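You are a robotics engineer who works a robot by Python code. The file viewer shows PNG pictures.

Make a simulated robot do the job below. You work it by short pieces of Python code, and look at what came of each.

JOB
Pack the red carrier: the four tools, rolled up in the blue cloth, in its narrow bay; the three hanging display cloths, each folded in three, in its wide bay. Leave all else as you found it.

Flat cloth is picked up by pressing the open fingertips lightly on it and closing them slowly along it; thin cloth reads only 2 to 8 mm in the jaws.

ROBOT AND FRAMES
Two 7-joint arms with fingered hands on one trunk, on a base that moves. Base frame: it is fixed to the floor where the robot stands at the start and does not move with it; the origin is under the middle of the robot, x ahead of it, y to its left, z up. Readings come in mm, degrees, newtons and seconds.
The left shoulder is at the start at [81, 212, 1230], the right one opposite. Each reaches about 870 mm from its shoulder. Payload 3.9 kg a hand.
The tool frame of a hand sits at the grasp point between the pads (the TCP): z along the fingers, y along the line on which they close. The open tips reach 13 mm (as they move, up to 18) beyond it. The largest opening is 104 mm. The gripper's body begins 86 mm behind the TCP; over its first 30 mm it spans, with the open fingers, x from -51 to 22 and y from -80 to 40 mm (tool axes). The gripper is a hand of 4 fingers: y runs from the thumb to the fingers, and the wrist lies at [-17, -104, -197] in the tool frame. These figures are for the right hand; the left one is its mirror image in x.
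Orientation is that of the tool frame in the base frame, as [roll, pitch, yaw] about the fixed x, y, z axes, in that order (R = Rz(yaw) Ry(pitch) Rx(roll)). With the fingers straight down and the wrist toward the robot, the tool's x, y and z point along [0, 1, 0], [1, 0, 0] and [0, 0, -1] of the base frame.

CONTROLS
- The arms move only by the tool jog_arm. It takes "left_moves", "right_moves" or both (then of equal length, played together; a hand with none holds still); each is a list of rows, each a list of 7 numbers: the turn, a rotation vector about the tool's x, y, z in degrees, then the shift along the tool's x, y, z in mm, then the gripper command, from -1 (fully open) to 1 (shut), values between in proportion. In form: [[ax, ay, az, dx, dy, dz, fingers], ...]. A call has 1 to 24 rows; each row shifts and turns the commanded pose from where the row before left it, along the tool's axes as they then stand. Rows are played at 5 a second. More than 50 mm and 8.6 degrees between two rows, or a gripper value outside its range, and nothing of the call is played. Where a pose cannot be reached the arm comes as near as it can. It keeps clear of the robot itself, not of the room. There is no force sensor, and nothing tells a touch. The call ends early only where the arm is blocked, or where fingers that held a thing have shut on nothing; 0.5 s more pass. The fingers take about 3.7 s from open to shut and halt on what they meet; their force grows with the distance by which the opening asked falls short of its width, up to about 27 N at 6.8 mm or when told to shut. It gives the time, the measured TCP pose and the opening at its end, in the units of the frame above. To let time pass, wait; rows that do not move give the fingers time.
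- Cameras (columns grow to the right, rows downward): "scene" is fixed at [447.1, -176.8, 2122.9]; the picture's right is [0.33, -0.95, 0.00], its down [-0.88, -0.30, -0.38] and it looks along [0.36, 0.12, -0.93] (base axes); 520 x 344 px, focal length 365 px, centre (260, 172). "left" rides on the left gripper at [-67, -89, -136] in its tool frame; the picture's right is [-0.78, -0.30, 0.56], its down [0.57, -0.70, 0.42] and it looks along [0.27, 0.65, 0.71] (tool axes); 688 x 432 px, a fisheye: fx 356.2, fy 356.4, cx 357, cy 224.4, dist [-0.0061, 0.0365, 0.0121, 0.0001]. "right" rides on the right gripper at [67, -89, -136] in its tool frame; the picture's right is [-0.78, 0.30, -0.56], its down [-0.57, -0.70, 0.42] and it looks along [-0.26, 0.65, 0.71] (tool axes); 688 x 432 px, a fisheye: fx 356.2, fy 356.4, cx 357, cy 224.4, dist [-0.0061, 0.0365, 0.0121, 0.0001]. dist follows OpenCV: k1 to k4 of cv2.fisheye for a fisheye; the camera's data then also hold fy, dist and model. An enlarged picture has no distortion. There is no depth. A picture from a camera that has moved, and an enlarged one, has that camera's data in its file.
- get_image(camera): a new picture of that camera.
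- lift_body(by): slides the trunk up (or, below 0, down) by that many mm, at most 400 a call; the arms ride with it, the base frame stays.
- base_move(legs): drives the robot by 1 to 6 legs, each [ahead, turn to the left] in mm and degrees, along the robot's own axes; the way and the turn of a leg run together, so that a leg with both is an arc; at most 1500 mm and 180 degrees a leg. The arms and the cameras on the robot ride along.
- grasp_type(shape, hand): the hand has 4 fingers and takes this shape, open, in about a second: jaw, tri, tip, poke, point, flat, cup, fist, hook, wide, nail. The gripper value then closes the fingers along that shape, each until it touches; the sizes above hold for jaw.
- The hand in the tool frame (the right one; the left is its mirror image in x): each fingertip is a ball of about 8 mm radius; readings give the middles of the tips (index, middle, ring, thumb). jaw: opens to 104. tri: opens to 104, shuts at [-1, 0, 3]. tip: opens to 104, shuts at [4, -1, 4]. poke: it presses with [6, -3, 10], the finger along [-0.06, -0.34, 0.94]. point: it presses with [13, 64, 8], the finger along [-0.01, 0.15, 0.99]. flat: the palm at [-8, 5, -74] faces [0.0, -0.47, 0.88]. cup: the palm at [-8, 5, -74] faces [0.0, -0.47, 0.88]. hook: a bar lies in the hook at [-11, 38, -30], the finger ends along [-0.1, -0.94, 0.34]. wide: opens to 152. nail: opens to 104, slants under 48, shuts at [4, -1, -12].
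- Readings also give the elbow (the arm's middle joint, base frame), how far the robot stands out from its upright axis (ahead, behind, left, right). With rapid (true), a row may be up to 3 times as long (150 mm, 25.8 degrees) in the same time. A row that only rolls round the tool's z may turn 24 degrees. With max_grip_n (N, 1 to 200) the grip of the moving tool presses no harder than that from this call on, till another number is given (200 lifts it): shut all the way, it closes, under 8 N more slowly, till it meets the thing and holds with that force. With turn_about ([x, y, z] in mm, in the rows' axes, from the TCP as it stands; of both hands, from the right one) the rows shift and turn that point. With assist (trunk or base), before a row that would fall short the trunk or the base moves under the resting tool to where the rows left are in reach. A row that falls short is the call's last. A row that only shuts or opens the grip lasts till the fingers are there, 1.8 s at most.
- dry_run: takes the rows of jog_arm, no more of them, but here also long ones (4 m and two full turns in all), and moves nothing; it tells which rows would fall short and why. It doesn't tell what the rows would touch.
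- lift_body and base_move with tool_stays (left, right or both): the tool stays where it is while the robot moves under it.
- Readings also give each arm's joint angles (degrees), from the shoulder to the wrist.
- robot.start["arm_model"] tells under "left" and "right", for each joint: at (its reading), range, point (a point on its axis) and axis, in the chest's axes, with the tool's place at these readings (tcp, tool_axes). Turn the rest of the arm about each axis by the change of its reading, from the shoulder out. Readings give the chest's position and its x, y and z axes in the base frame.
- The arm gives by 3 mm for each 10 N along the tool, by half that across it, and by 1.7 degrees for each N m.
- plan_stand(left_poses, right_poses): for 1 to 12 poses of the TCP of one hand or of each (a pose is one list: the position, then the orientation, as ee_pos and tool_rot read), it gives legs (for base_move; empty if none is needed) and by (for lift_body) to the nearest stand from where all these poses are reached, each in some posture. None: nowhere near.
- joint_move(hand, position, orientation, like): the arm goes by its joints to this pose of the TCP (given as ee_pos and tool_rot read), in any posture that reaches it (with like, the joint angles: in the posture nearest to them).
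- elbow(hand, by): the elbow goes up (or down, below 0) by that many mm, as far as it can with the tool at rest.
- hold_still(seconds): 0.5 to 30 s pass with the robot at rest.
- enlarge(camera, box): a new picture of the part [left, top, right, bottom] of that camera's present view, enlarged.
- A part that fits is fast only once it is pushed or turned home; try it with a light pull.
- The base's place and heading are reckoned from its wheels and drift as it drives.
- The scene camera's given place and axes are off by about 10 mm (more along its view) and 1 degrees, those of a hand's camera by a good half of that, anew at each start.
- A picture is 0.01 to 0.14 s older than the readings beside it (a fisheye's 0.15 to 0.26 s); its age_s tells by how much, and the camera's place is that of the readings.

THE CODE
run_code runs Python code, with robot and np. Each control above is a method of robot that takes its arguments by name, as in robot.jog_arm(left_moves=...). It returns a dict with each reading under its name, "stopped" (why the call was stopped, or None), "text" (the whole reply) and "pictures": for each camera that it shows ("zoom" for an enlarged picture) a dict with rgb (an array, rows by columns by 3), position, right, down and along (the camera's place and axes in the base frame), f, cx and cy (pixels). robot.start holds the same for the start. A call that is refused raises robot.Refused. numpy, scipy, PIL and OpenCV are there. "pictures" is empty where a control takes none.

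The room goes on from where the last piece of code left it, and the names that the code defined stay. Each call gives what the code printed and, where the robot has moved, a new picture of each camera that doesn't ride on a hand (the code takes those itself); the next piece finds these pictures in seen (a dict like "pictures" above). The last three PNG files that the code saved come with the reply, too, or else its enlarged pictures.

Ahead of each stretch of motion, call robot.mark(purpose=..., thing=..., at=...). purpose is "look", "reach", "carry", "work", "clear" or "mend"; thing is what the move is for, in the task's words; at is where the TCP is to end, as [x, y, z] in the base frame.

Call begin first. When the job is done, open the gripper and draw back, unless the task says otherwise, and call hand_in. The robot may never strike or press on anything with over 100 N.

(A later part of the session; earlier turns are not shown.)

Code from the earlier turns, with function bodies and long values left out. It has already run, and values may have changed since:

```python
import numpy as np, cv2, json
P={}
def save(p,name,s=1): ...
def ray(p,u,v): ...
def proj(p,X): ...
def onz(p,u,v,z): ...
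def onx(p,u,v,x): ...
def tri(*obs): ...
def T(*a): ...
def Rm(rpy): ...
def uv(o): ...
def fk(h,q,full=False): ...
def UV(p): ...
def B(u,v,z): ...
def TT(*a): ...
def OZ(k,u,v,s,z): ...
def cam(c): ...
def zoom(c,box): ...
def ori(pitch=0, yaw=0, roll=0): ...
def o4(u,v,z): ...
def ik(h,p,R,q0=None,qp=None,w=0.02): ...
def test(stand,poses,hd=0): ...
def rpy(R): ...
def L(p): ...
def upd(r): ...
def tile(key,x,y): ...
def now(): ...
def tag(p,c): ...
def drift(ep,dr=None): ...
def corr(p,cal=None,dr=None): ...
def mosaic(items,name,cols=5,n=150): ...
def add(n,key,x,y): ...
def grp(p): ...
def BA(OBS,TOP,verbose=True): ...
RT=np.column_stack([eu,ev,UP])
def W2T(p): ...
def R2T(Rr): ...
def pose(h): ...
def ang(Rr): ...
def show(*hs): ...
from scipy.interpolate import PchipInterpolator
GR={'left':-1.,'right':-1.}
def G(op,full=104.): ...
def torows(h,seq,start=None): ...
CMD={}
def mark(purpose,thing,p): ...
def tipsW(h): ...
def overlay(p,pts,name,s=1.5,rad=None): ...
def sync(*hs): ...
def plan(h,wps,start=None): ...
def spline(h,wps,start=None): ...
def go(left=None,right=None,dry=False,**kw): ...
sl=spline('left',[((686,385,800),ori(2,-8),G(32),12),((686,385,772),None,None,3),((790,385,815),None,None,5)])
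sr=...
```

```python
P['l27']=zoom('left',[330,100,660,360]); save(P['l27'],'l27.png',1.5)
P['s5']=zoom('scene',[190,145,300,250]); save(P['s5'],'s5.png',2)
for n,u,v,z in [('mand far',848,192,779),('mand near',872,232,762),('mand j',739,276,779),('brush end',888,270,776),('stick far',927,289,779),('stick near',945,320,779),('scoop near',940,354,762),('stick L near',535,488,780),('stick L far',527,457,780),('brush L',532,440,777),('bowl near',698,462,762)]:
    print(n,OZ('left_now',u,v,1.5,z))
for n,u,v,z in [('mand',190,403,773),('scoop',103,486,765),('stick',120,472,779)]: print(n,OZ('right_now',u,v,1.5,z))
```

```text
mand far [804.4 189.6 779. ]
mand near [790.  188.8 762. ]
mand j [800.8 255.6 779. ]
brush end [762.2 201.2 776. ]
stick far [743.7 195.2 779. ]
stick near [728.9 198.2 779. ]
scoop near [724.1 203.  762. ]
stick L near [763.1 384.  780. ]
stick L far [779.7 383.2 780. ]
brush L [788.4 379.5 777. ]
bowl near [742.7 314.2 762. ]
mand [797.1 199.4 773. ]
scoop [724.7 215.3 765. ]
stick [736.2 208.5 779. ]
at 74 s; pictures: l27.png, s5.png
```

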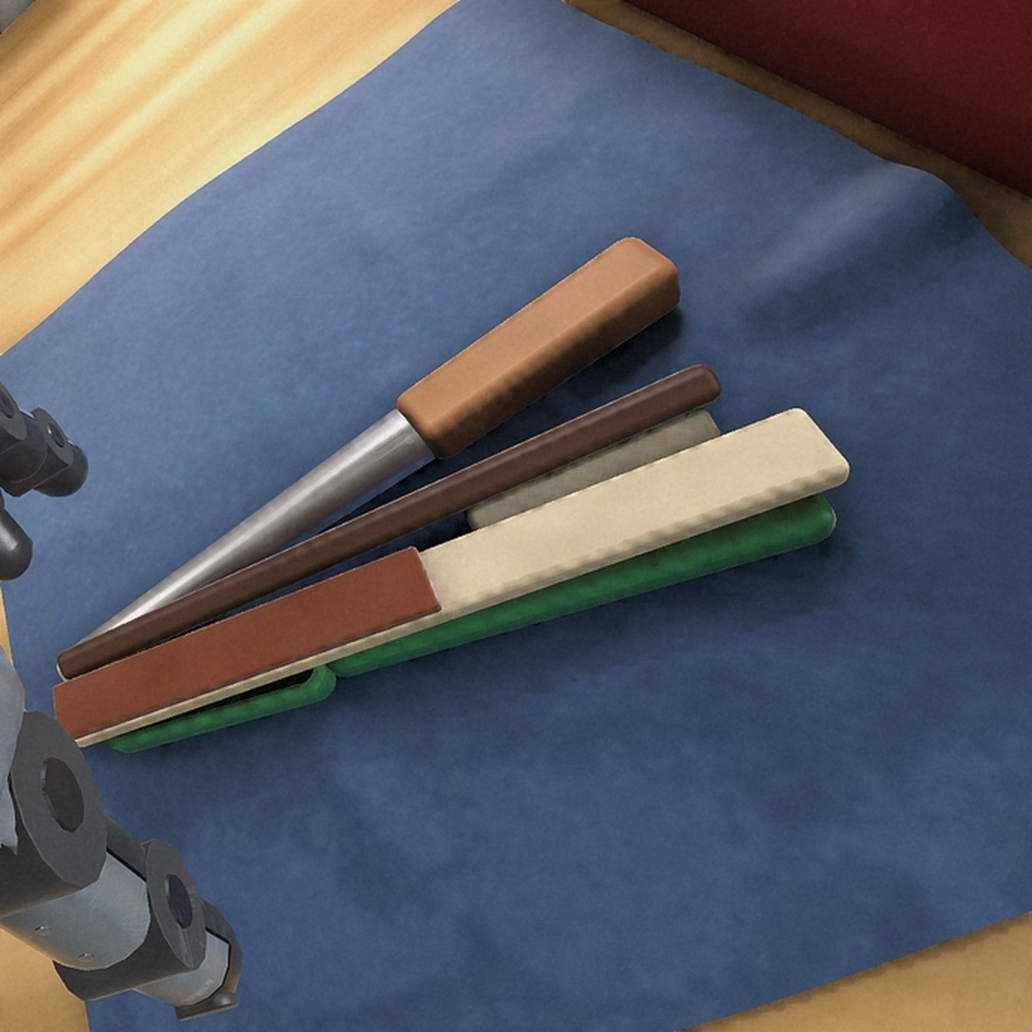

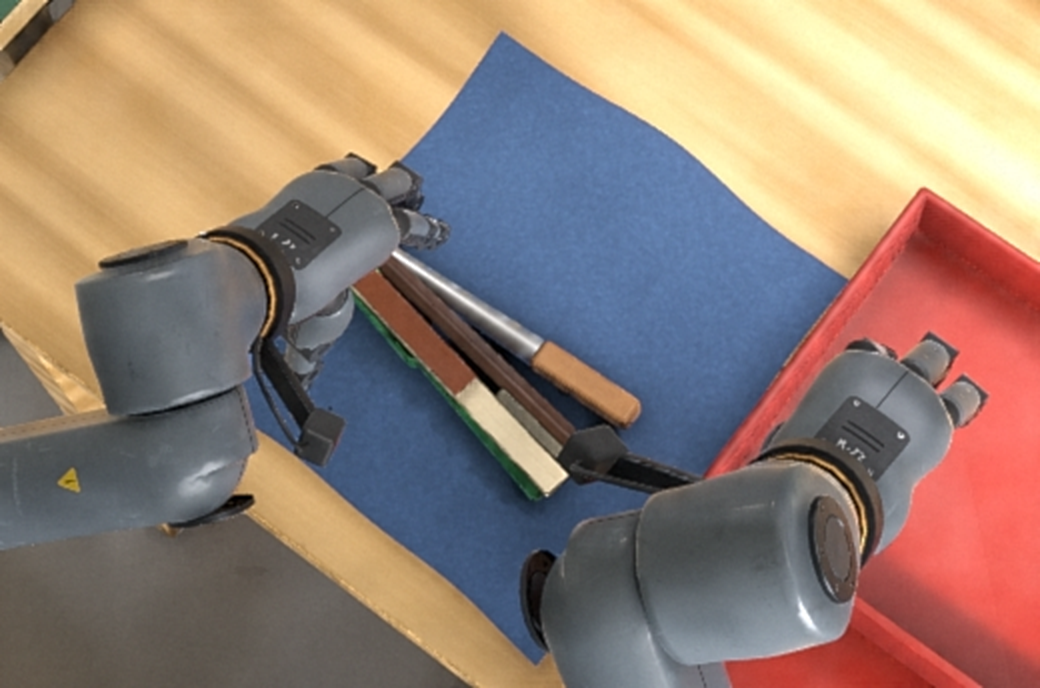

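```python
mark('mend','the four tools',(776,225,777))
sl=spline('left',[((686,388,805),ori(2,-8),G(32),12)]); sr=spline('right',[((770,200,885),ori(0,0),None,7),((766,225,800),ori(0,0),None,5)])
go(sl,sr)
now(); save(P['right_now'],'right.png',1.5); save(P['left_now'],'left.png',1.5)
```

```text
left off [-0.   0.4  0.9] left uvz [686.  388.4 805.9] pitch,yaw,roll [ 1.7 -8.   0.1] open 31.1 tips [[-8.9, 24.0, 3.9], [10.9, 24.1, 4.0], [31.9, 24.6, -0.2], [-1.2, -25.4, 3.3]] q [-13.  36. -35. 132.  -3. -68.  39.] t 76.5
right off [-0.1  0.3  0.1] right uvz [765.9 225.3 800.1] pitch,yaw,roll [ 0.1 -0.2  0. ] open 104.0 tips [[11.7, 59.3, 3.4], [-10.3, 59.8, 4.5], [-35.0, 60.4, -1.1], [0.3, -60.2, 1.1]] q [ 22.  24. -58. 108.  -3. -82.  68.] t 76.5
at 76 s; pictures: scene, right.png, left.png
```

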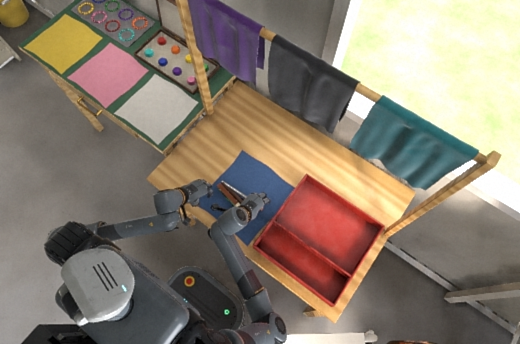

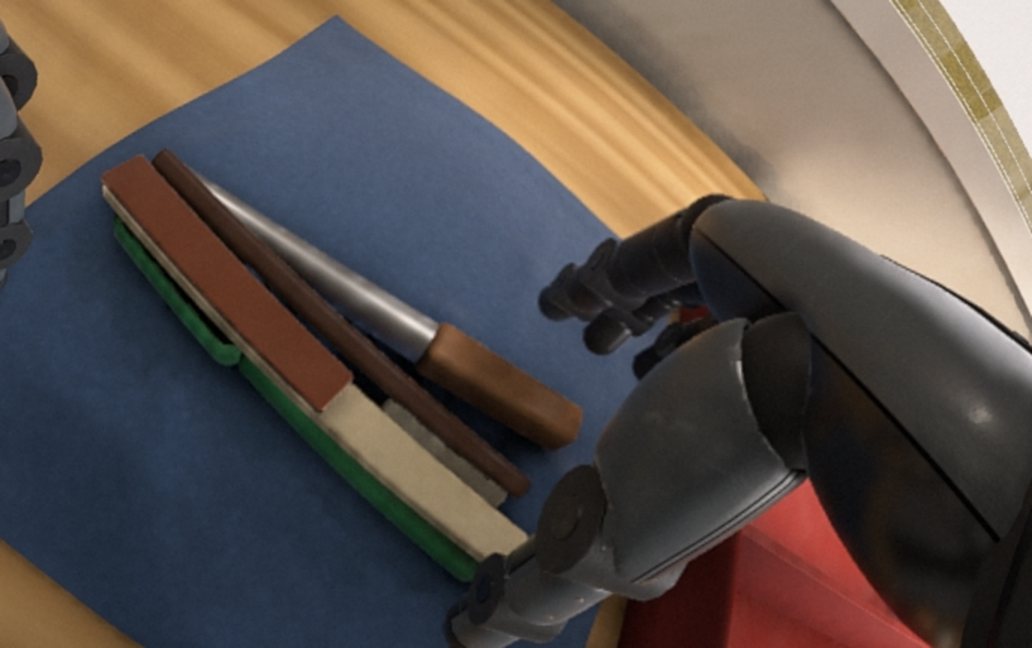

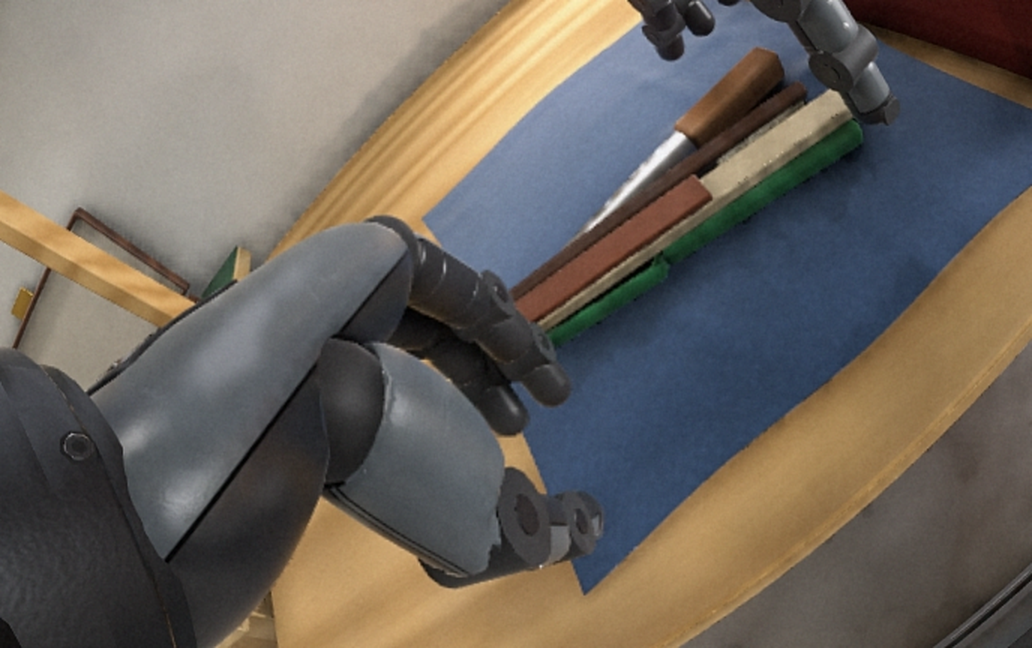

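```python
for n,u,v,z in [('mand far',580,408,779),('mand near',553,449,762),('scoop near',462,581,762),('brush end',522,488,776)]: print(n,OZ('right_now',u,v,1.5,z))
print('edge',[OZ('left_now',u,v,1.5,760) for u,v in [(584,595),(640,545),(700,485),(800,405),(900,318),(1000,212)]])
seq=plan('right',[((764,228,786),ori(0,0),G(98),1),((764,228,777),None,G(94),2),((775,228,777),None,G(54),8,1),(None,None,None,1)])
go(right=seq,max_grip_n=8)
now(); save(P['right_now'],'right.png',1.5); save(P['left_now'],'left.png',1.5)
```

```text
mand far [800.3 204.  779. ]
mand near [788.1 200.9 762. ]
scoop near [721.9 218.1 762. ]
brush end [758.2 215.3 776. ]
edge [array([650.8, 419.7, 760. ]), array([654.4, 390.3, 760. ]), array([658.7, 359.2, 760. ]), array([657. , 313.2, 760. ]), array([654.2, 263.9, 760. ]), array([653.5, 202. , 760. ])]
right off [0.  0.3 0.5] right uvz [775.  228.3 777.5] pitch,yaw,roll [ 0.1 -0.2  0.1] open 52.5 tips [[10.4, 33.8, 4.1], [-11.2, 34.4, 3.9], [-33.7, 35.3, 0.3], [0.1, -36.4, 2.7]] q [ 23.  23. -59. 103.  -3. -78.  69.] t 79.3
at 79 s; pictures: scene, right.png, left.png
```

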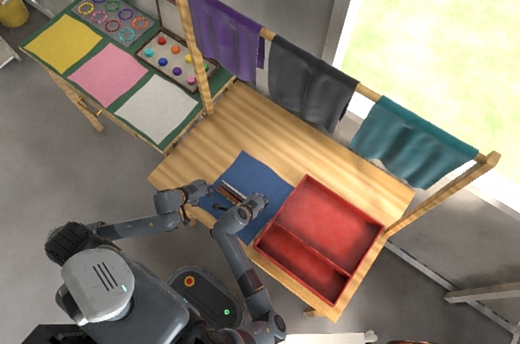

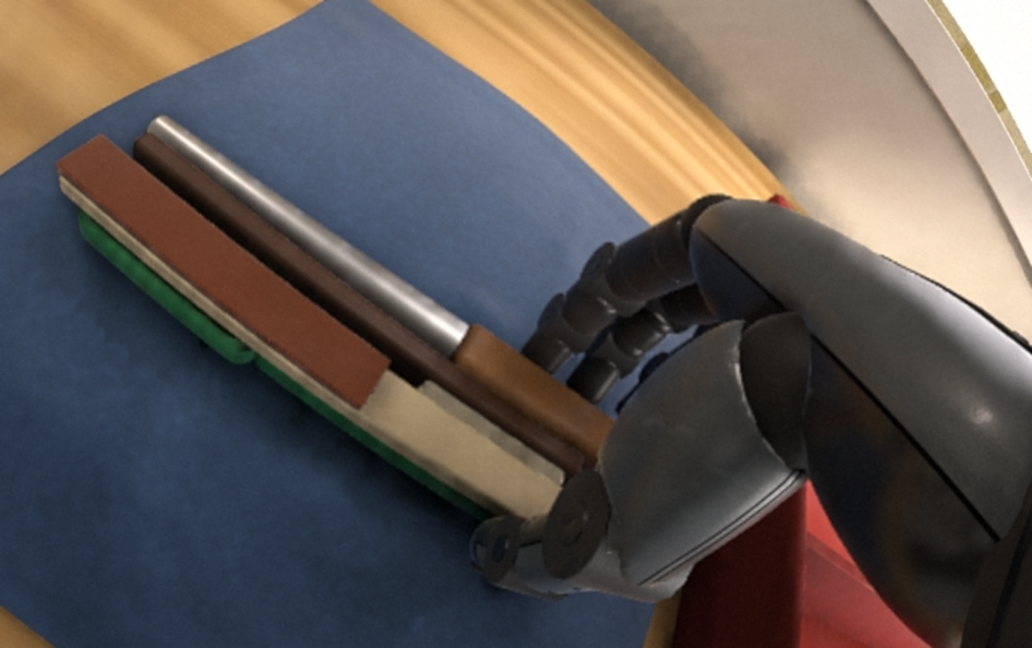

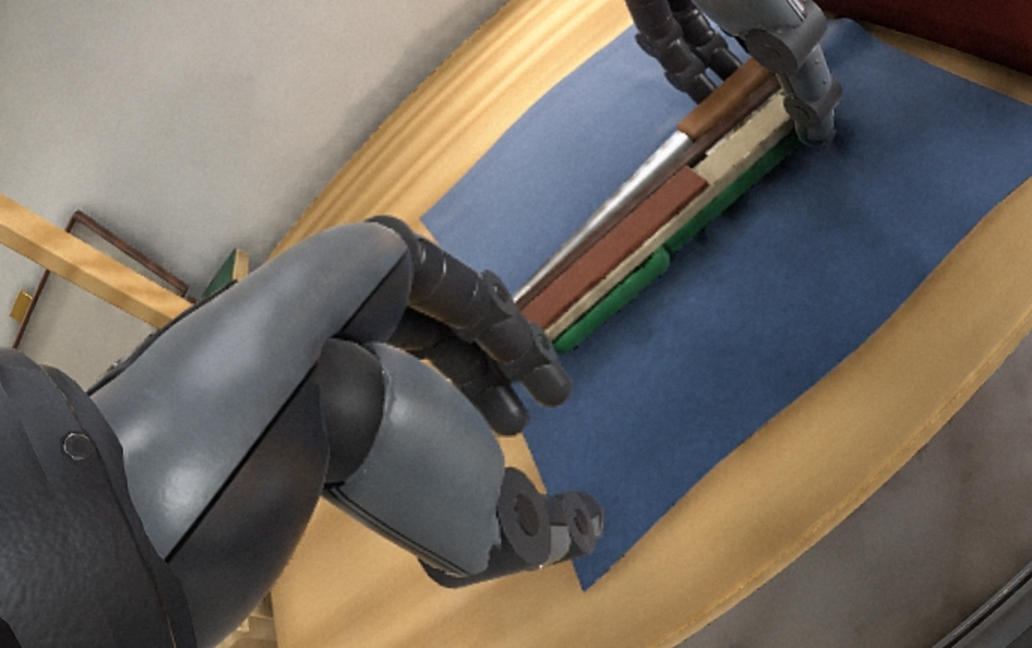

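```python
mark('reach','the blue cloth, near edge',(684,205,772))
seq=plan('right',[(None,None,G(64),1)])
seq+=spline('right',[((773,227,805),None,None,2),((725,215,818),ori(1,4),G(30),3),((684,205,798),ori(2,8),None,4),(None,None,None,1)])
go(right=seq)
now(); save(P['right_now'],'right.png',1.5); save(P['left_now'],'left.png',1.5)
```

```text
right off [0.2 0.3 0. ] right uvz [684.2 205.3 798. ] pitch,yaw,roll [2.  8.2 0. ] open 30.7 tips [[8.9, 23.3, 4.1], [-11.3, 22.8, 4.3], [-30.7, 22.6, 0.1], [-0.2, -22.9, 2.7]] q [ 12.  34. -63. 123.  -9. -79.  66.] t 82.1
at 82 s; pictures: scene, right.png, left.png
```

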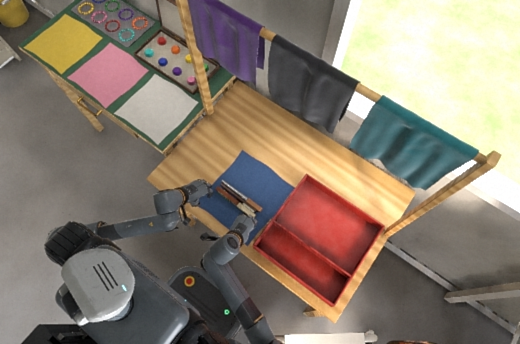

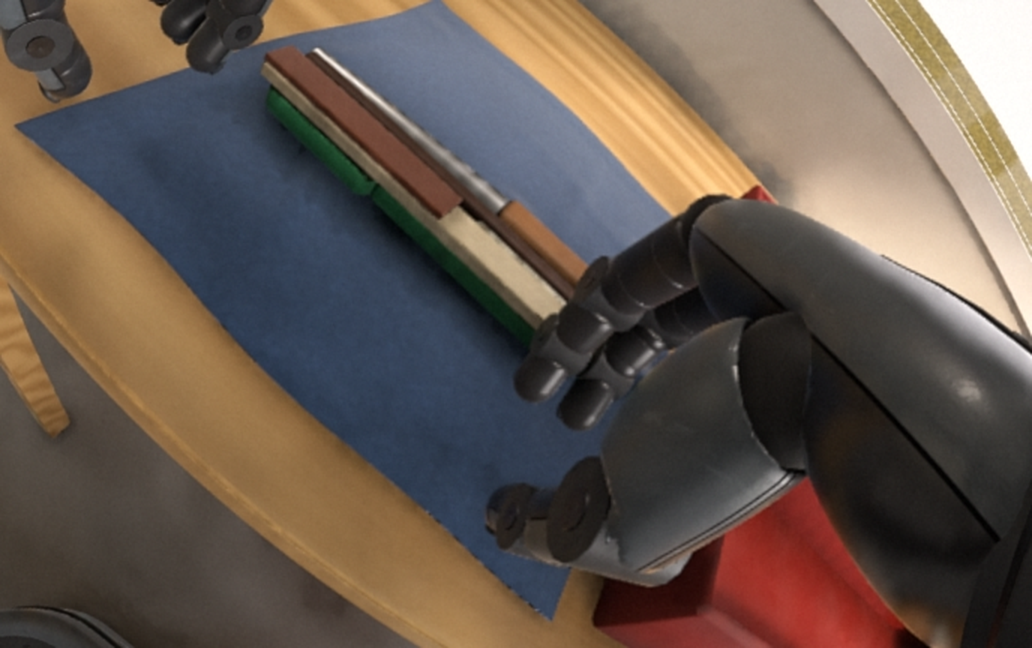

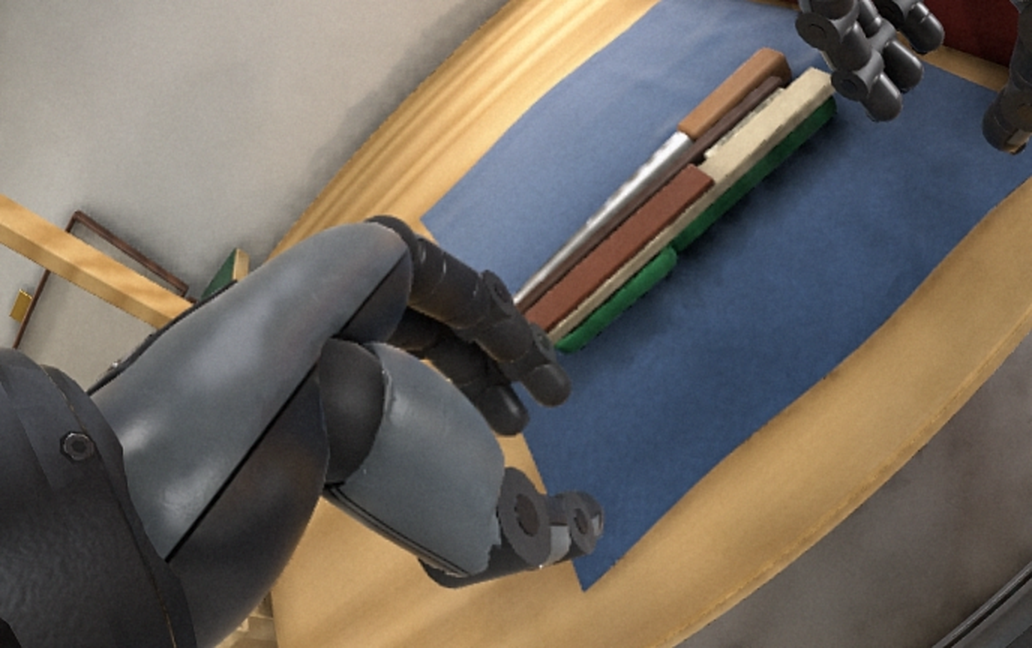

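```python
print('edge R',[OZ('right_now',u,v,1.5,760) for u,v in [(553,620),(500,575),(420,505),(300,410),(215,320),(17,126)]])
print('edge L',[OZ('left_now',u,v,1.5,760) for u,v in [(584,591),(640,540),(720,464),(830,372),(950,250),(1000,201)]])
overlay(P['right_now'],tipsW('left')+tipsW('right'),'right.png',rad=[8]*8); overlay(P['left_now'],tipsW('left')+tipsW('right'),'left.png',rad=[8]*8)
print([UV(t).round(1) for t in tipsW('left')],[UV(t).round(1) for t in tipsW('right')])
```

```text
edge R [array([648.9, 152.8, 760. ]), array([652.2, 180.4, 760. ]), array([655.9, 218.5, 760. ]), array([654.7, 269.6, 760. ]), array([657.5, 311.9, 760. ]), array([652.4, 427.8, 760. ])]
edge L [array([652.2, 418.6, 760. ]), array([656.1, 389. , 760. ]), array([660.2, 348.5, 760. ]), array([658.5, 296.6, 760. ]), array([658.4, 228.6, 760. ]), array([656.6, 197.1, 760. ])]
[array([708.5, 376. , 802.7]), array([711.4, 395.6, 802.6]), array([714.7, 416.4, 806.9]), array([660.7, 390.5, 801.8])] [array([706.1, 217.5, 794.7]), array([708.5, 197.4, 794.5]), array([710.9, 178.2, 798.7]), array([661.6, 201.9, 794.5])]
at 82 s; pictures: right.png, left.png
```

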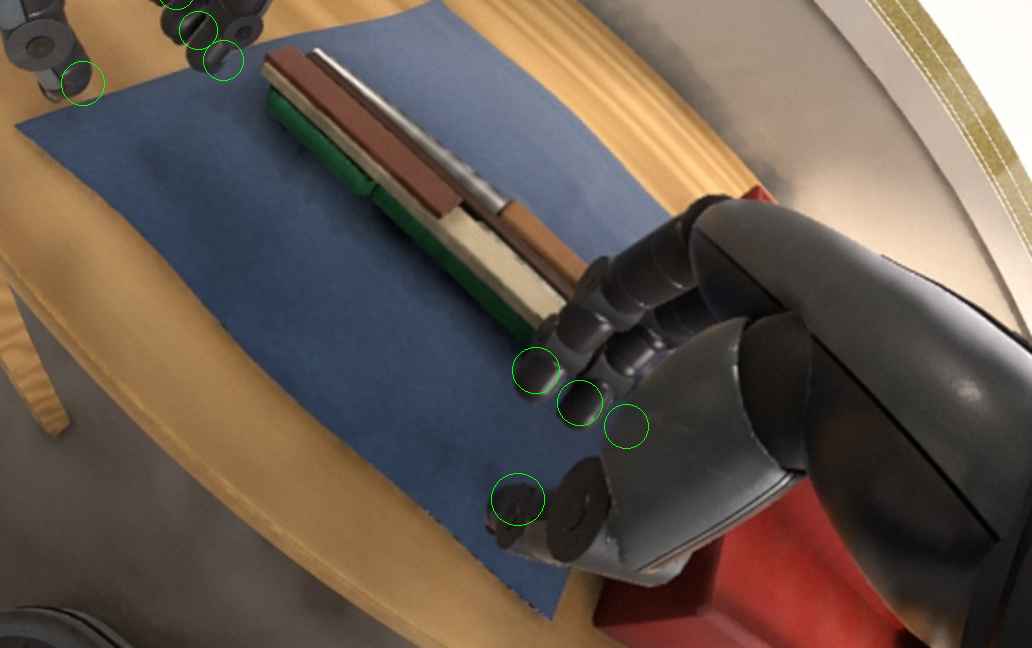

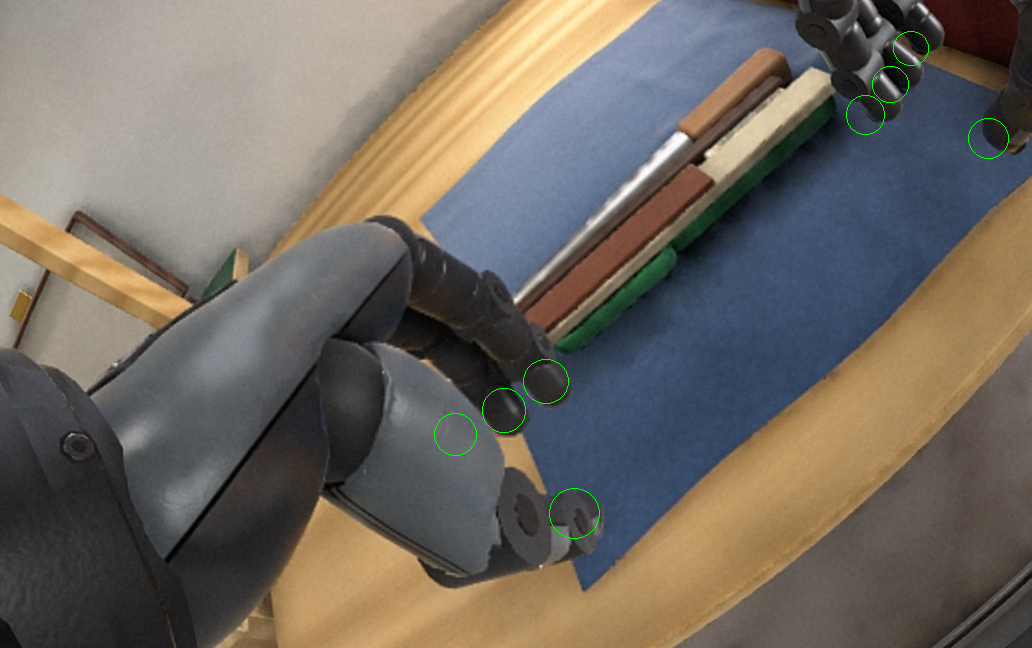

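```python
go(spline('left',[((688.5,387,782),None,None,2),((688.5,387,770.5),None,None,3)]),spline('right',[((684.5,205,782),None,None,2),((684.5,205,771),None,None,3)]))
now(); save(P['right_now'],'right.png',1.5); save(P['left_now'],'left.png',1.5)
```

```text
left off [-0.5 -0.   2.7] left uvz [688.  387.  773.2] pitch,yaw,roll [ 1.7 -8.   0.1] open 31.1 tips [[-8.9, 24.0, 3.9], [10.9, 24.1, 4.0], [31.9, 24.6, -0.2], [-0.2, -23.9, 2.2]] q [-13.  34. -36. 126.  -5. -63.  40.] t 83.5
right off [-0.2 -0.4  2.7] right uvz [684.3 204.6 773.7] pitch,yaw,roll [1.9 8.2 0.1] open 31.1 tips [[8.9, 23.3, 4.1], [-11.3, 22.8, 4.3], [-30.7, 22.6, 0.1], [-0.2, -22.9, 2.7]] q [ 11.  34. -64. 120. -11. -75.  67.] t 83.5
at 84 s; pictures: scene, right.png, left.png
```

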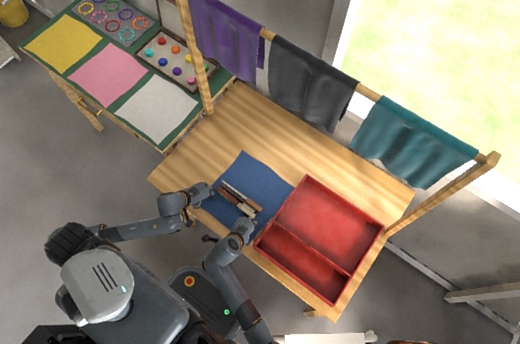

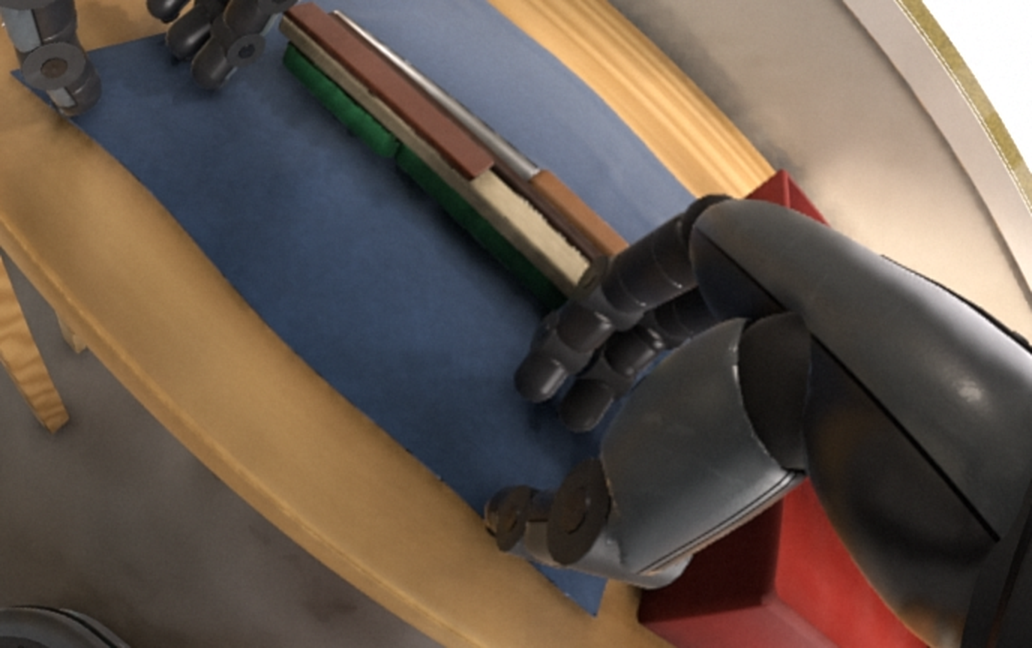

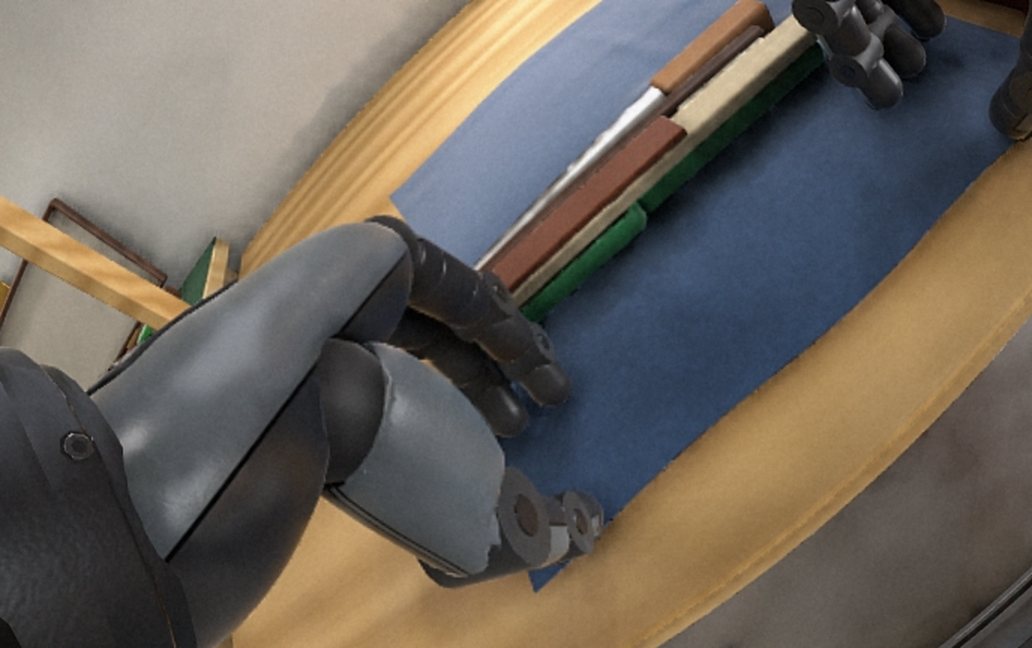

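```python
def pinch(h,p,op,du,zc):
    R=CMD[h][1]; y=R[:,1].copy(); y[2]=0; y/=np.linalg.norm(y); p=np.array([p[0],p[1],zc]); seq=[]
    n=int(round(op/5))
    for i in range(1,n+1):
        o=op*(1-i/n); seq.append((p+y*du*i/n,R,G(o) if i<n else 1.0))
    seq+= [seq[-1]]*3
    return seq
go(pinch('left',CMD['left'][0],30,13,771.5),pinch('right',CMD['right'][0],30,13,772),max_grip_n=15)
now(); save(P['right_now'],'right.png',1.5); save(P['left_now'],'left.png',1.5)
```

```text
left off [-0.9 -0.2  1.7] left uvz [700.4 384.9 773.2] pitch,yaw,roll [ 1.7 -8.   0. ] open 0.0 tips [[-7.1, 2.0, 4.1], [10.5, 1.7, 4.2], [28.9, -0.4, 0.2], [1.8, -3.9, 3.9]] q [-11.  33. -36. 125.  -4. -63.  39.] t 85.8
right off [0.6 0.2 2.2] right uvz [697.9 207.  774.2] pitch,yaw,roll [2.  8.2 0.1] open 0.0 tips [[6.5, 4.6, 4.9], [-11.1, 3.8, 4.9], [-28.3, 1.4, 1.1], [-0.4, -10.0, 4.0]] q [ 13.  34. -64. 118.  -9. -74.  67.] t 85.8
at 86 s; pictures: scene, right.png, left.png
```

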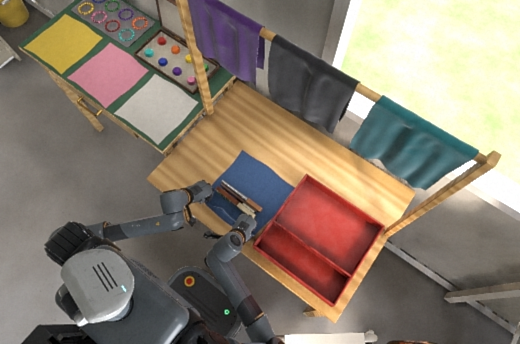

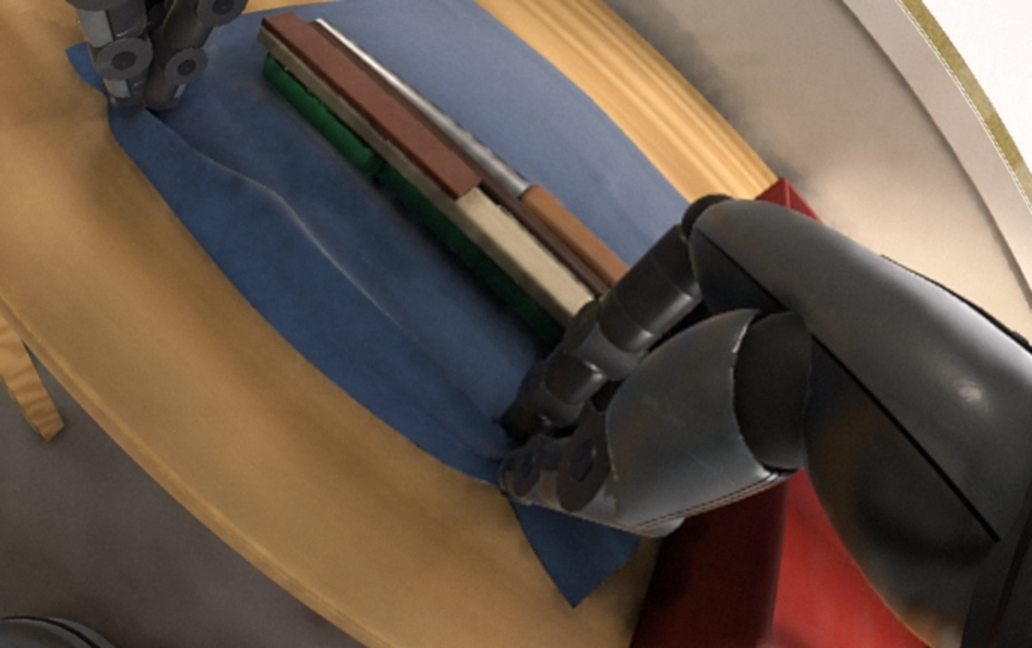

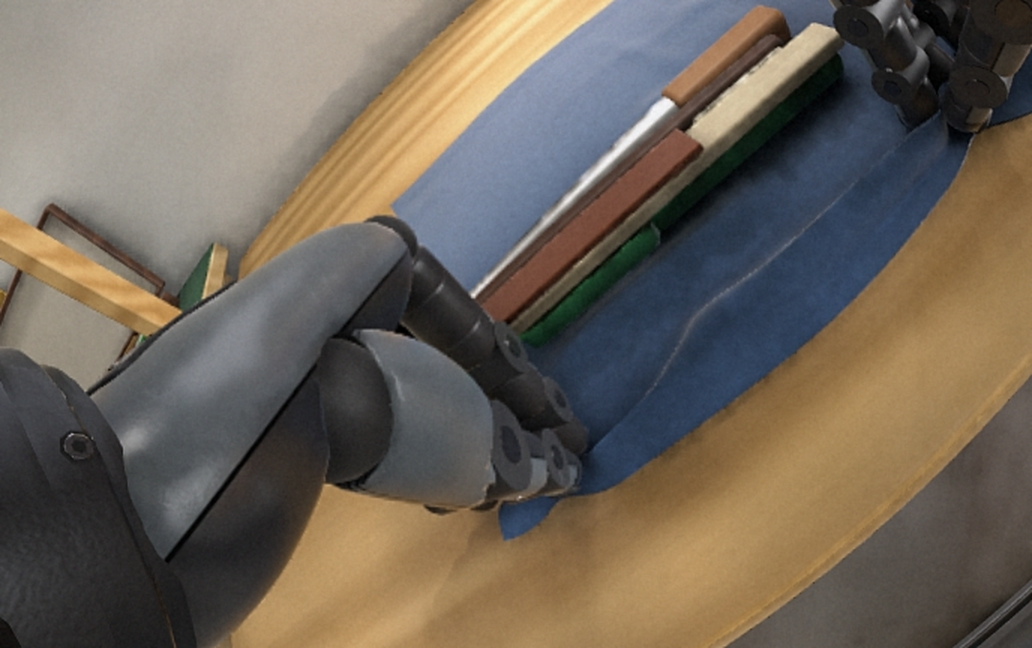

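```python
mark('work','the blue cloth, near flap over the tools',(790,385,800))
go(spline('left',[((708,385,802),None,None,4)]),spline('right',[((705,207,802),None,None,4)]))
now(); save(P['right_now'],'right.png',1.5); save(P['left_now'],'left.png',1.5)
```

```text
left off [0.3 0.8 0.3] left uvz [708.3 385.8 802.3] pitch,yaw,roll [ 1.7 -8.1  0.1] open 0.0 tips [[-7.2, 5.0, 4.0], [11.7, 4.2, 3.6], [30.1, 4.5, 1.4], [0.5, -5.8, 3.4]] q [ -9.  34. -34. 128.  -1. -68.  38.] t 87.2
right off [ 0.7 -0.2 -0.6] right uvz [705.7 206.8 801.4] pitch,yaw,roll [1.9 8.2 0. ] open 0.0 tips [[6.8, 4.0, 4.6], [-11.1, 3.8, 4.9], [-28.3, 1.4, 1.1], [-1.1, -8.5, 3.4]] q [ 15.  33. -62. 121.  -6. -78.  65.] t 87.2
at 87 s; pictures: scene, right.png, left.png
```

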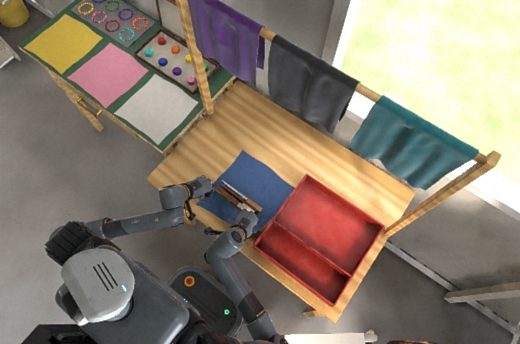

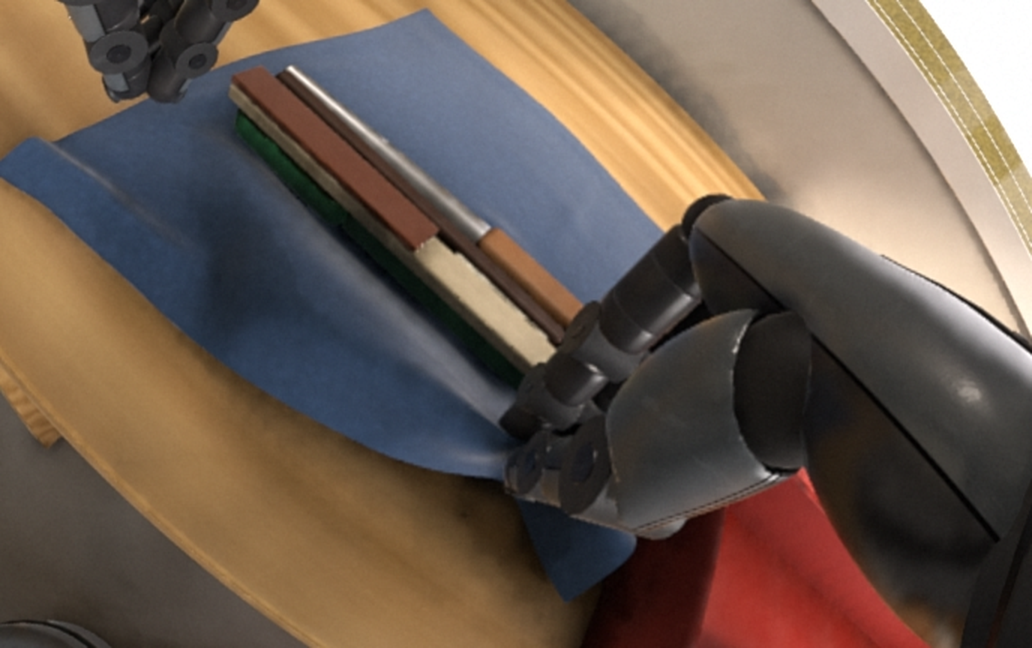

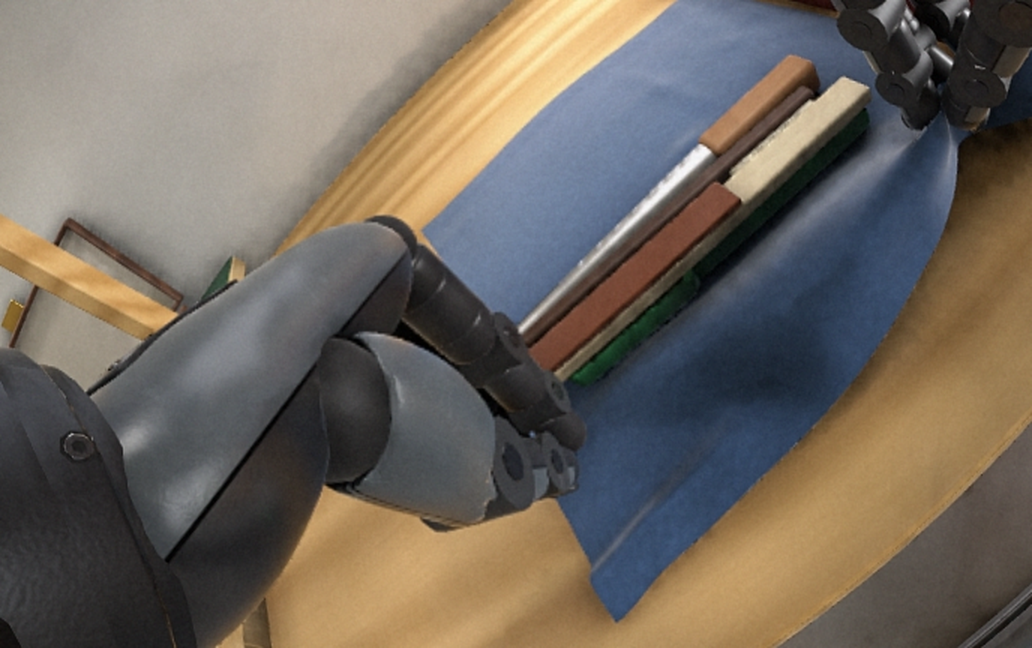

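```python
def shifted(p,d): 
    q=corr(p); q['position']=q['position']+RT@np.array(d,float); return q
def curve(qa,pa,sa,qb,pb,sb):
    pb=np.array(pb,float); t=np.r_[0,np.cumsum(np.linalg.norm(np.diff(pb,axis=0),axis=1))]; f=PchipInterpolator(t,pb); ts=np.linspace(0,t[-1],200)
    out=[]
    for a in pa:
        best=min((tri((qa,*((np.array(a)+.5)/sa-.5)),(qb,*((f(x)+.5)/sb-.5))) for x in ts),key=lambda r:r[1][0]); out.append((UV(best[0]).round(0),best[1][0]))
    return out
qL=corr(P['left_now']); qR=shifted(P['right_now'],(1,-8,0))
for x in curve(qL,[(617,622),(700,530),(800,435),(880,335),(940,235)],1.5,qR,[(0,180),(100,255),(200,345),(300,410),(400,460),(500,478)],1.5): print(x)
print([OZ('left_now',u,v,1.5,761) for u,v in [(617,622),(700,530),(800,435),(880,335),(940,235)]])
print([OZ('right_now',u,v,1.5,761) for u,v in [(0,180),(100,255),(200,345),(300,410),(400,460),(500,478)]])
P['l28']=zoom('left',[380,20,688,420]); save(P['l28'],'l28.png',1.5)
P['l29']=zoom('left',[560,20,688,140]); save(P['l29'],'l29.png',1.5)
```

```text
(array([659., 413., 751.]), 1.5)
(array([665., 365., 763.]), 0.0)
(array([663., 319., 778.]), 0.0)
(array([673., 275., 769.]), 0.0)
(array([680., 234., 775.]), 0.1)
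[array([655.4, 408.5, 761. ]), array([665.7, 365.1, 761. ]), array([669.1, 318. , 761. ]), array([675.6, 272.8, 761. ]), array([685.7, 225.8, 761. ])]
[array([657.1, 411.9, 761. ]), array([666.8, 361.2, 761. ]), array([670.4, 311.5, 761. ]), array([677.9, 271.6, 761. ]), array([687.9, 234.2, 761. ]), array([708.2, 198.8, 761. ])]
at 89 s; pictures: l28.png, l29.png
```

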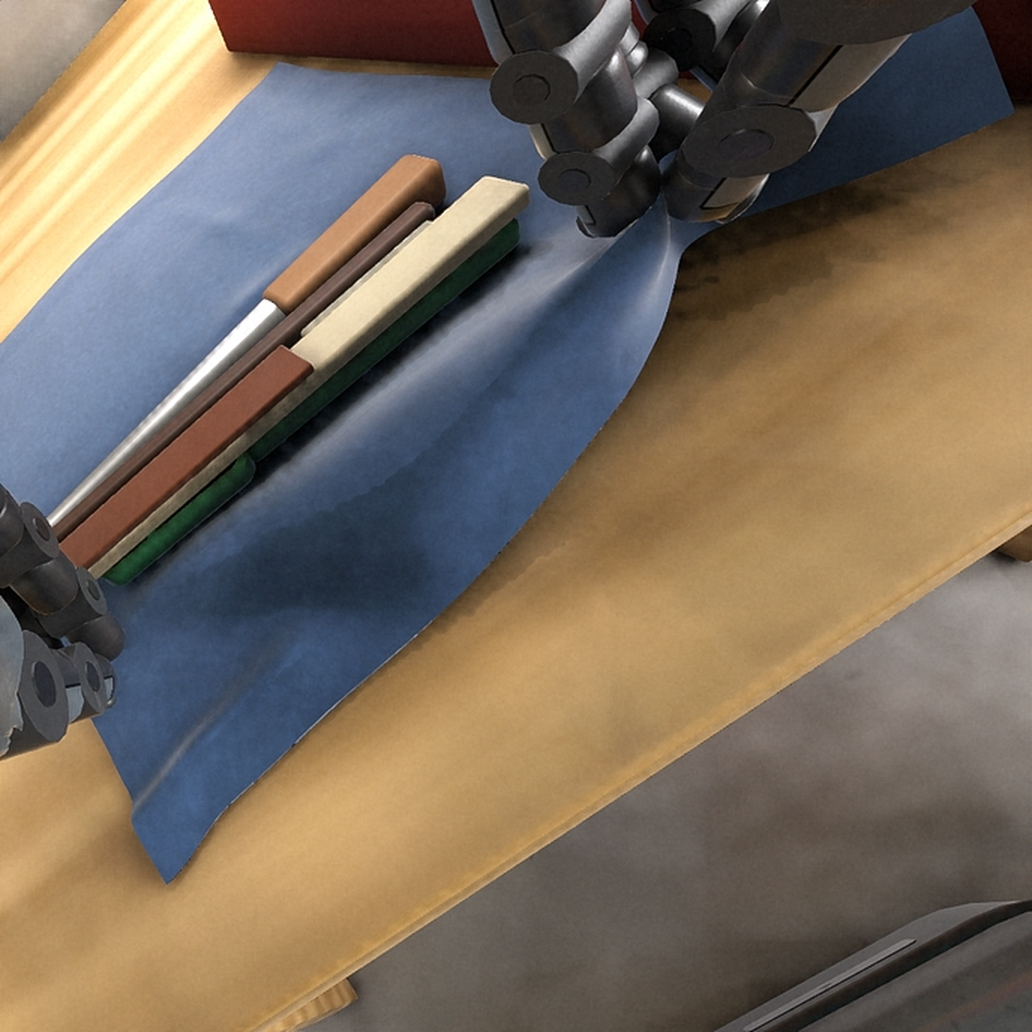

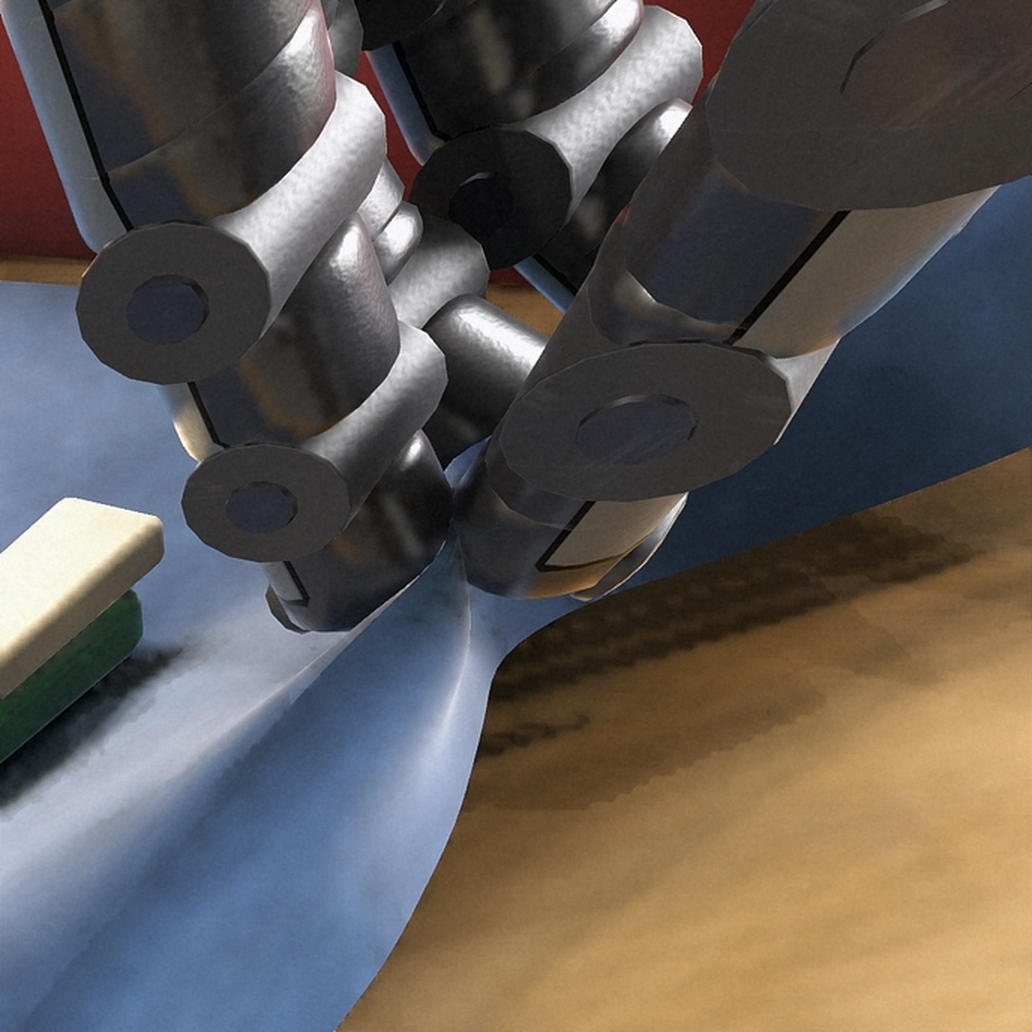

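```python
mark('mend','the blue cloth, near edge',(703,368,772))
seq=spline('left',[((702,368,795),ori(2,-6),G(41),4),(None,None,None,2),((702,368,779),None,None,2),((702,368,771.3),None,None,2)])
go(seq,dry=True)
go(seq)
now(); save(P['right_now'],'right.png',1.5); save(P['left_now'],'left.png',1.5)
```

```text
left 10 rows; max step 9.3 0.5
every row is in reach
left fingertips at the last pose, as now bent (base frame): [[785.0, 126.0, 768.0], [791.0, 144.0, 768.0], [800.0, 161.0, 771.0], [779.0, 138.0, 769.0]]
left off [-0.4 -0.2  1.7] left uvz [701.6 367.8 773. ] pitch,yaw,roll [ 1.6 -5.8 -0.1] open 41.4 tips [[-8.8, 29.8, 4.5], [11.0, 28.4, 4.1], [32.1, 28.1, -0.2], [-0.3, -29.3, 3.4]] q [-10.  31. -39. 124.  -8. -66.  43.] t 91.3
at 91 s; pictures: scene, right.png, left.png
```

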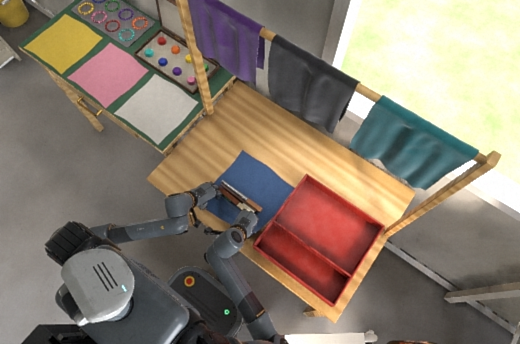

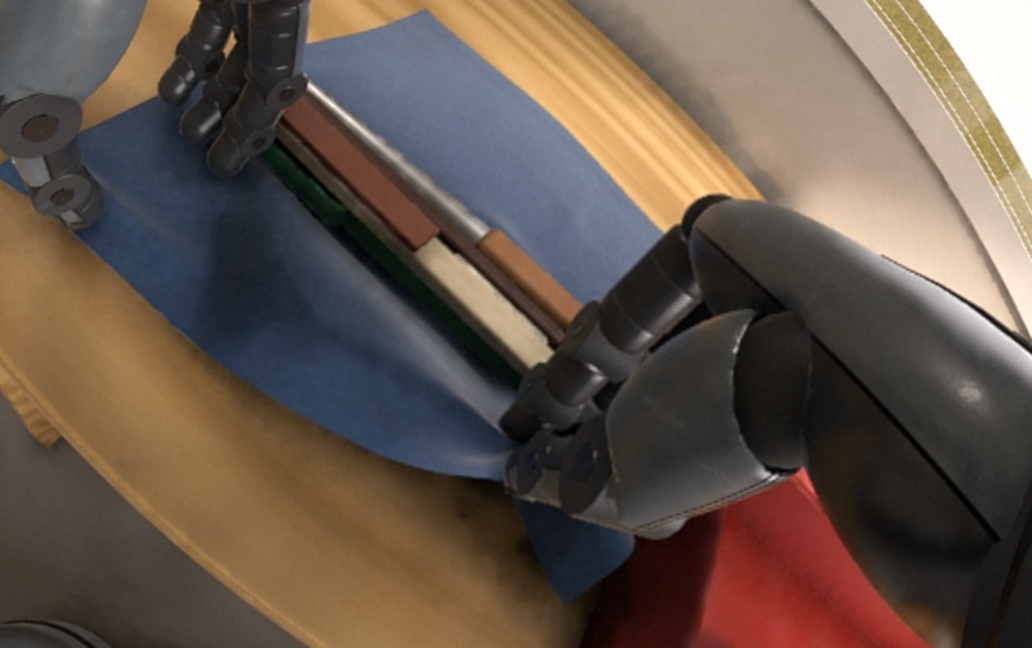

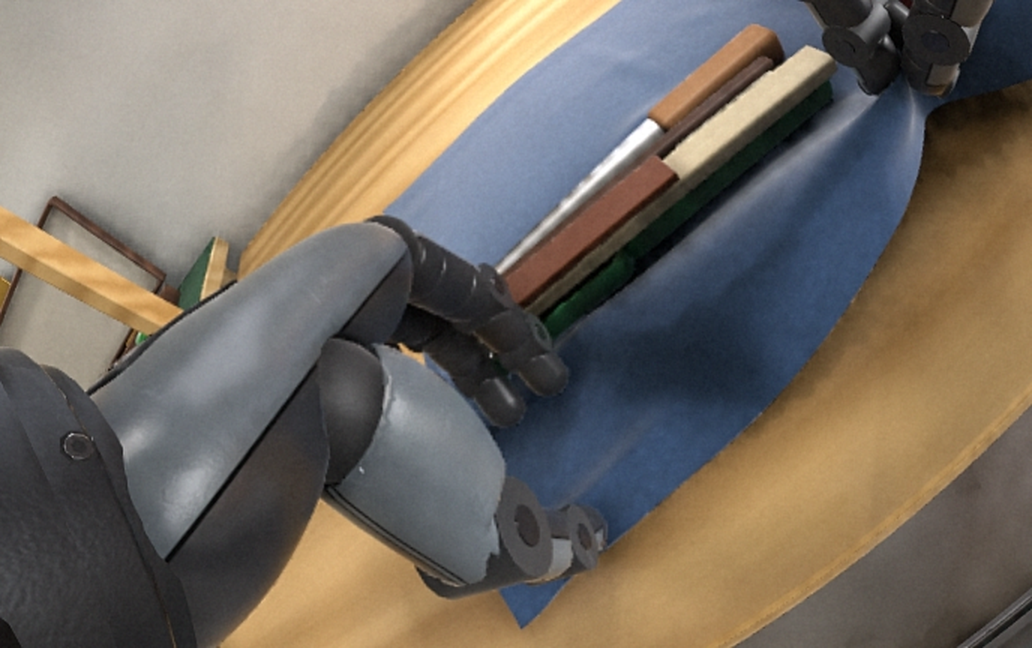

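```python
go(pinch('left',CMD['left'][0],41,13,771.5),max_grip_n=15)
P['r30']=zoom('right',[30,30,230,230]); save(P['r30'],'r30.png',1.2)
go(spline('left',[((716,367,800),None,None,4)]))
now(); save(P['right_now'],'right.png',1.5); save(P['left_now'],'left.png',1.5)
```

```text
left off [ 0.2 -0.3  1.7] left uvz [715.1 366.4 773.2] pitch,yaw,roll [ 1.7 -5.8 -0.1] open 0.0 tips [[-7.3, 2.5, 3.8], [12.1, 1.0, 2.4], [29.4, 1.0, 1.0], [1.8, -5.3, 2.9]] q [ -7.  30. -38. 122.  -6. -66.  42.] t 94.0
left off [-0.3  0.1 -0.3] left uvz [715.7 367.1 799.7] pitch,yaw,roll [ 1.6 -5.9  0. ] open 0.0 tips [[-7.7, 4.7, 4.3], [10.9, 3.1, 3.1], [29.8, 3.5, 0.1], [-0.6, -5.0, 3.1]] q [ -6.  30. -37. 126.  -4. -70.  41.] t 95.6
at 96 s; pictures: scene, r30.png, right.png, left.png
```

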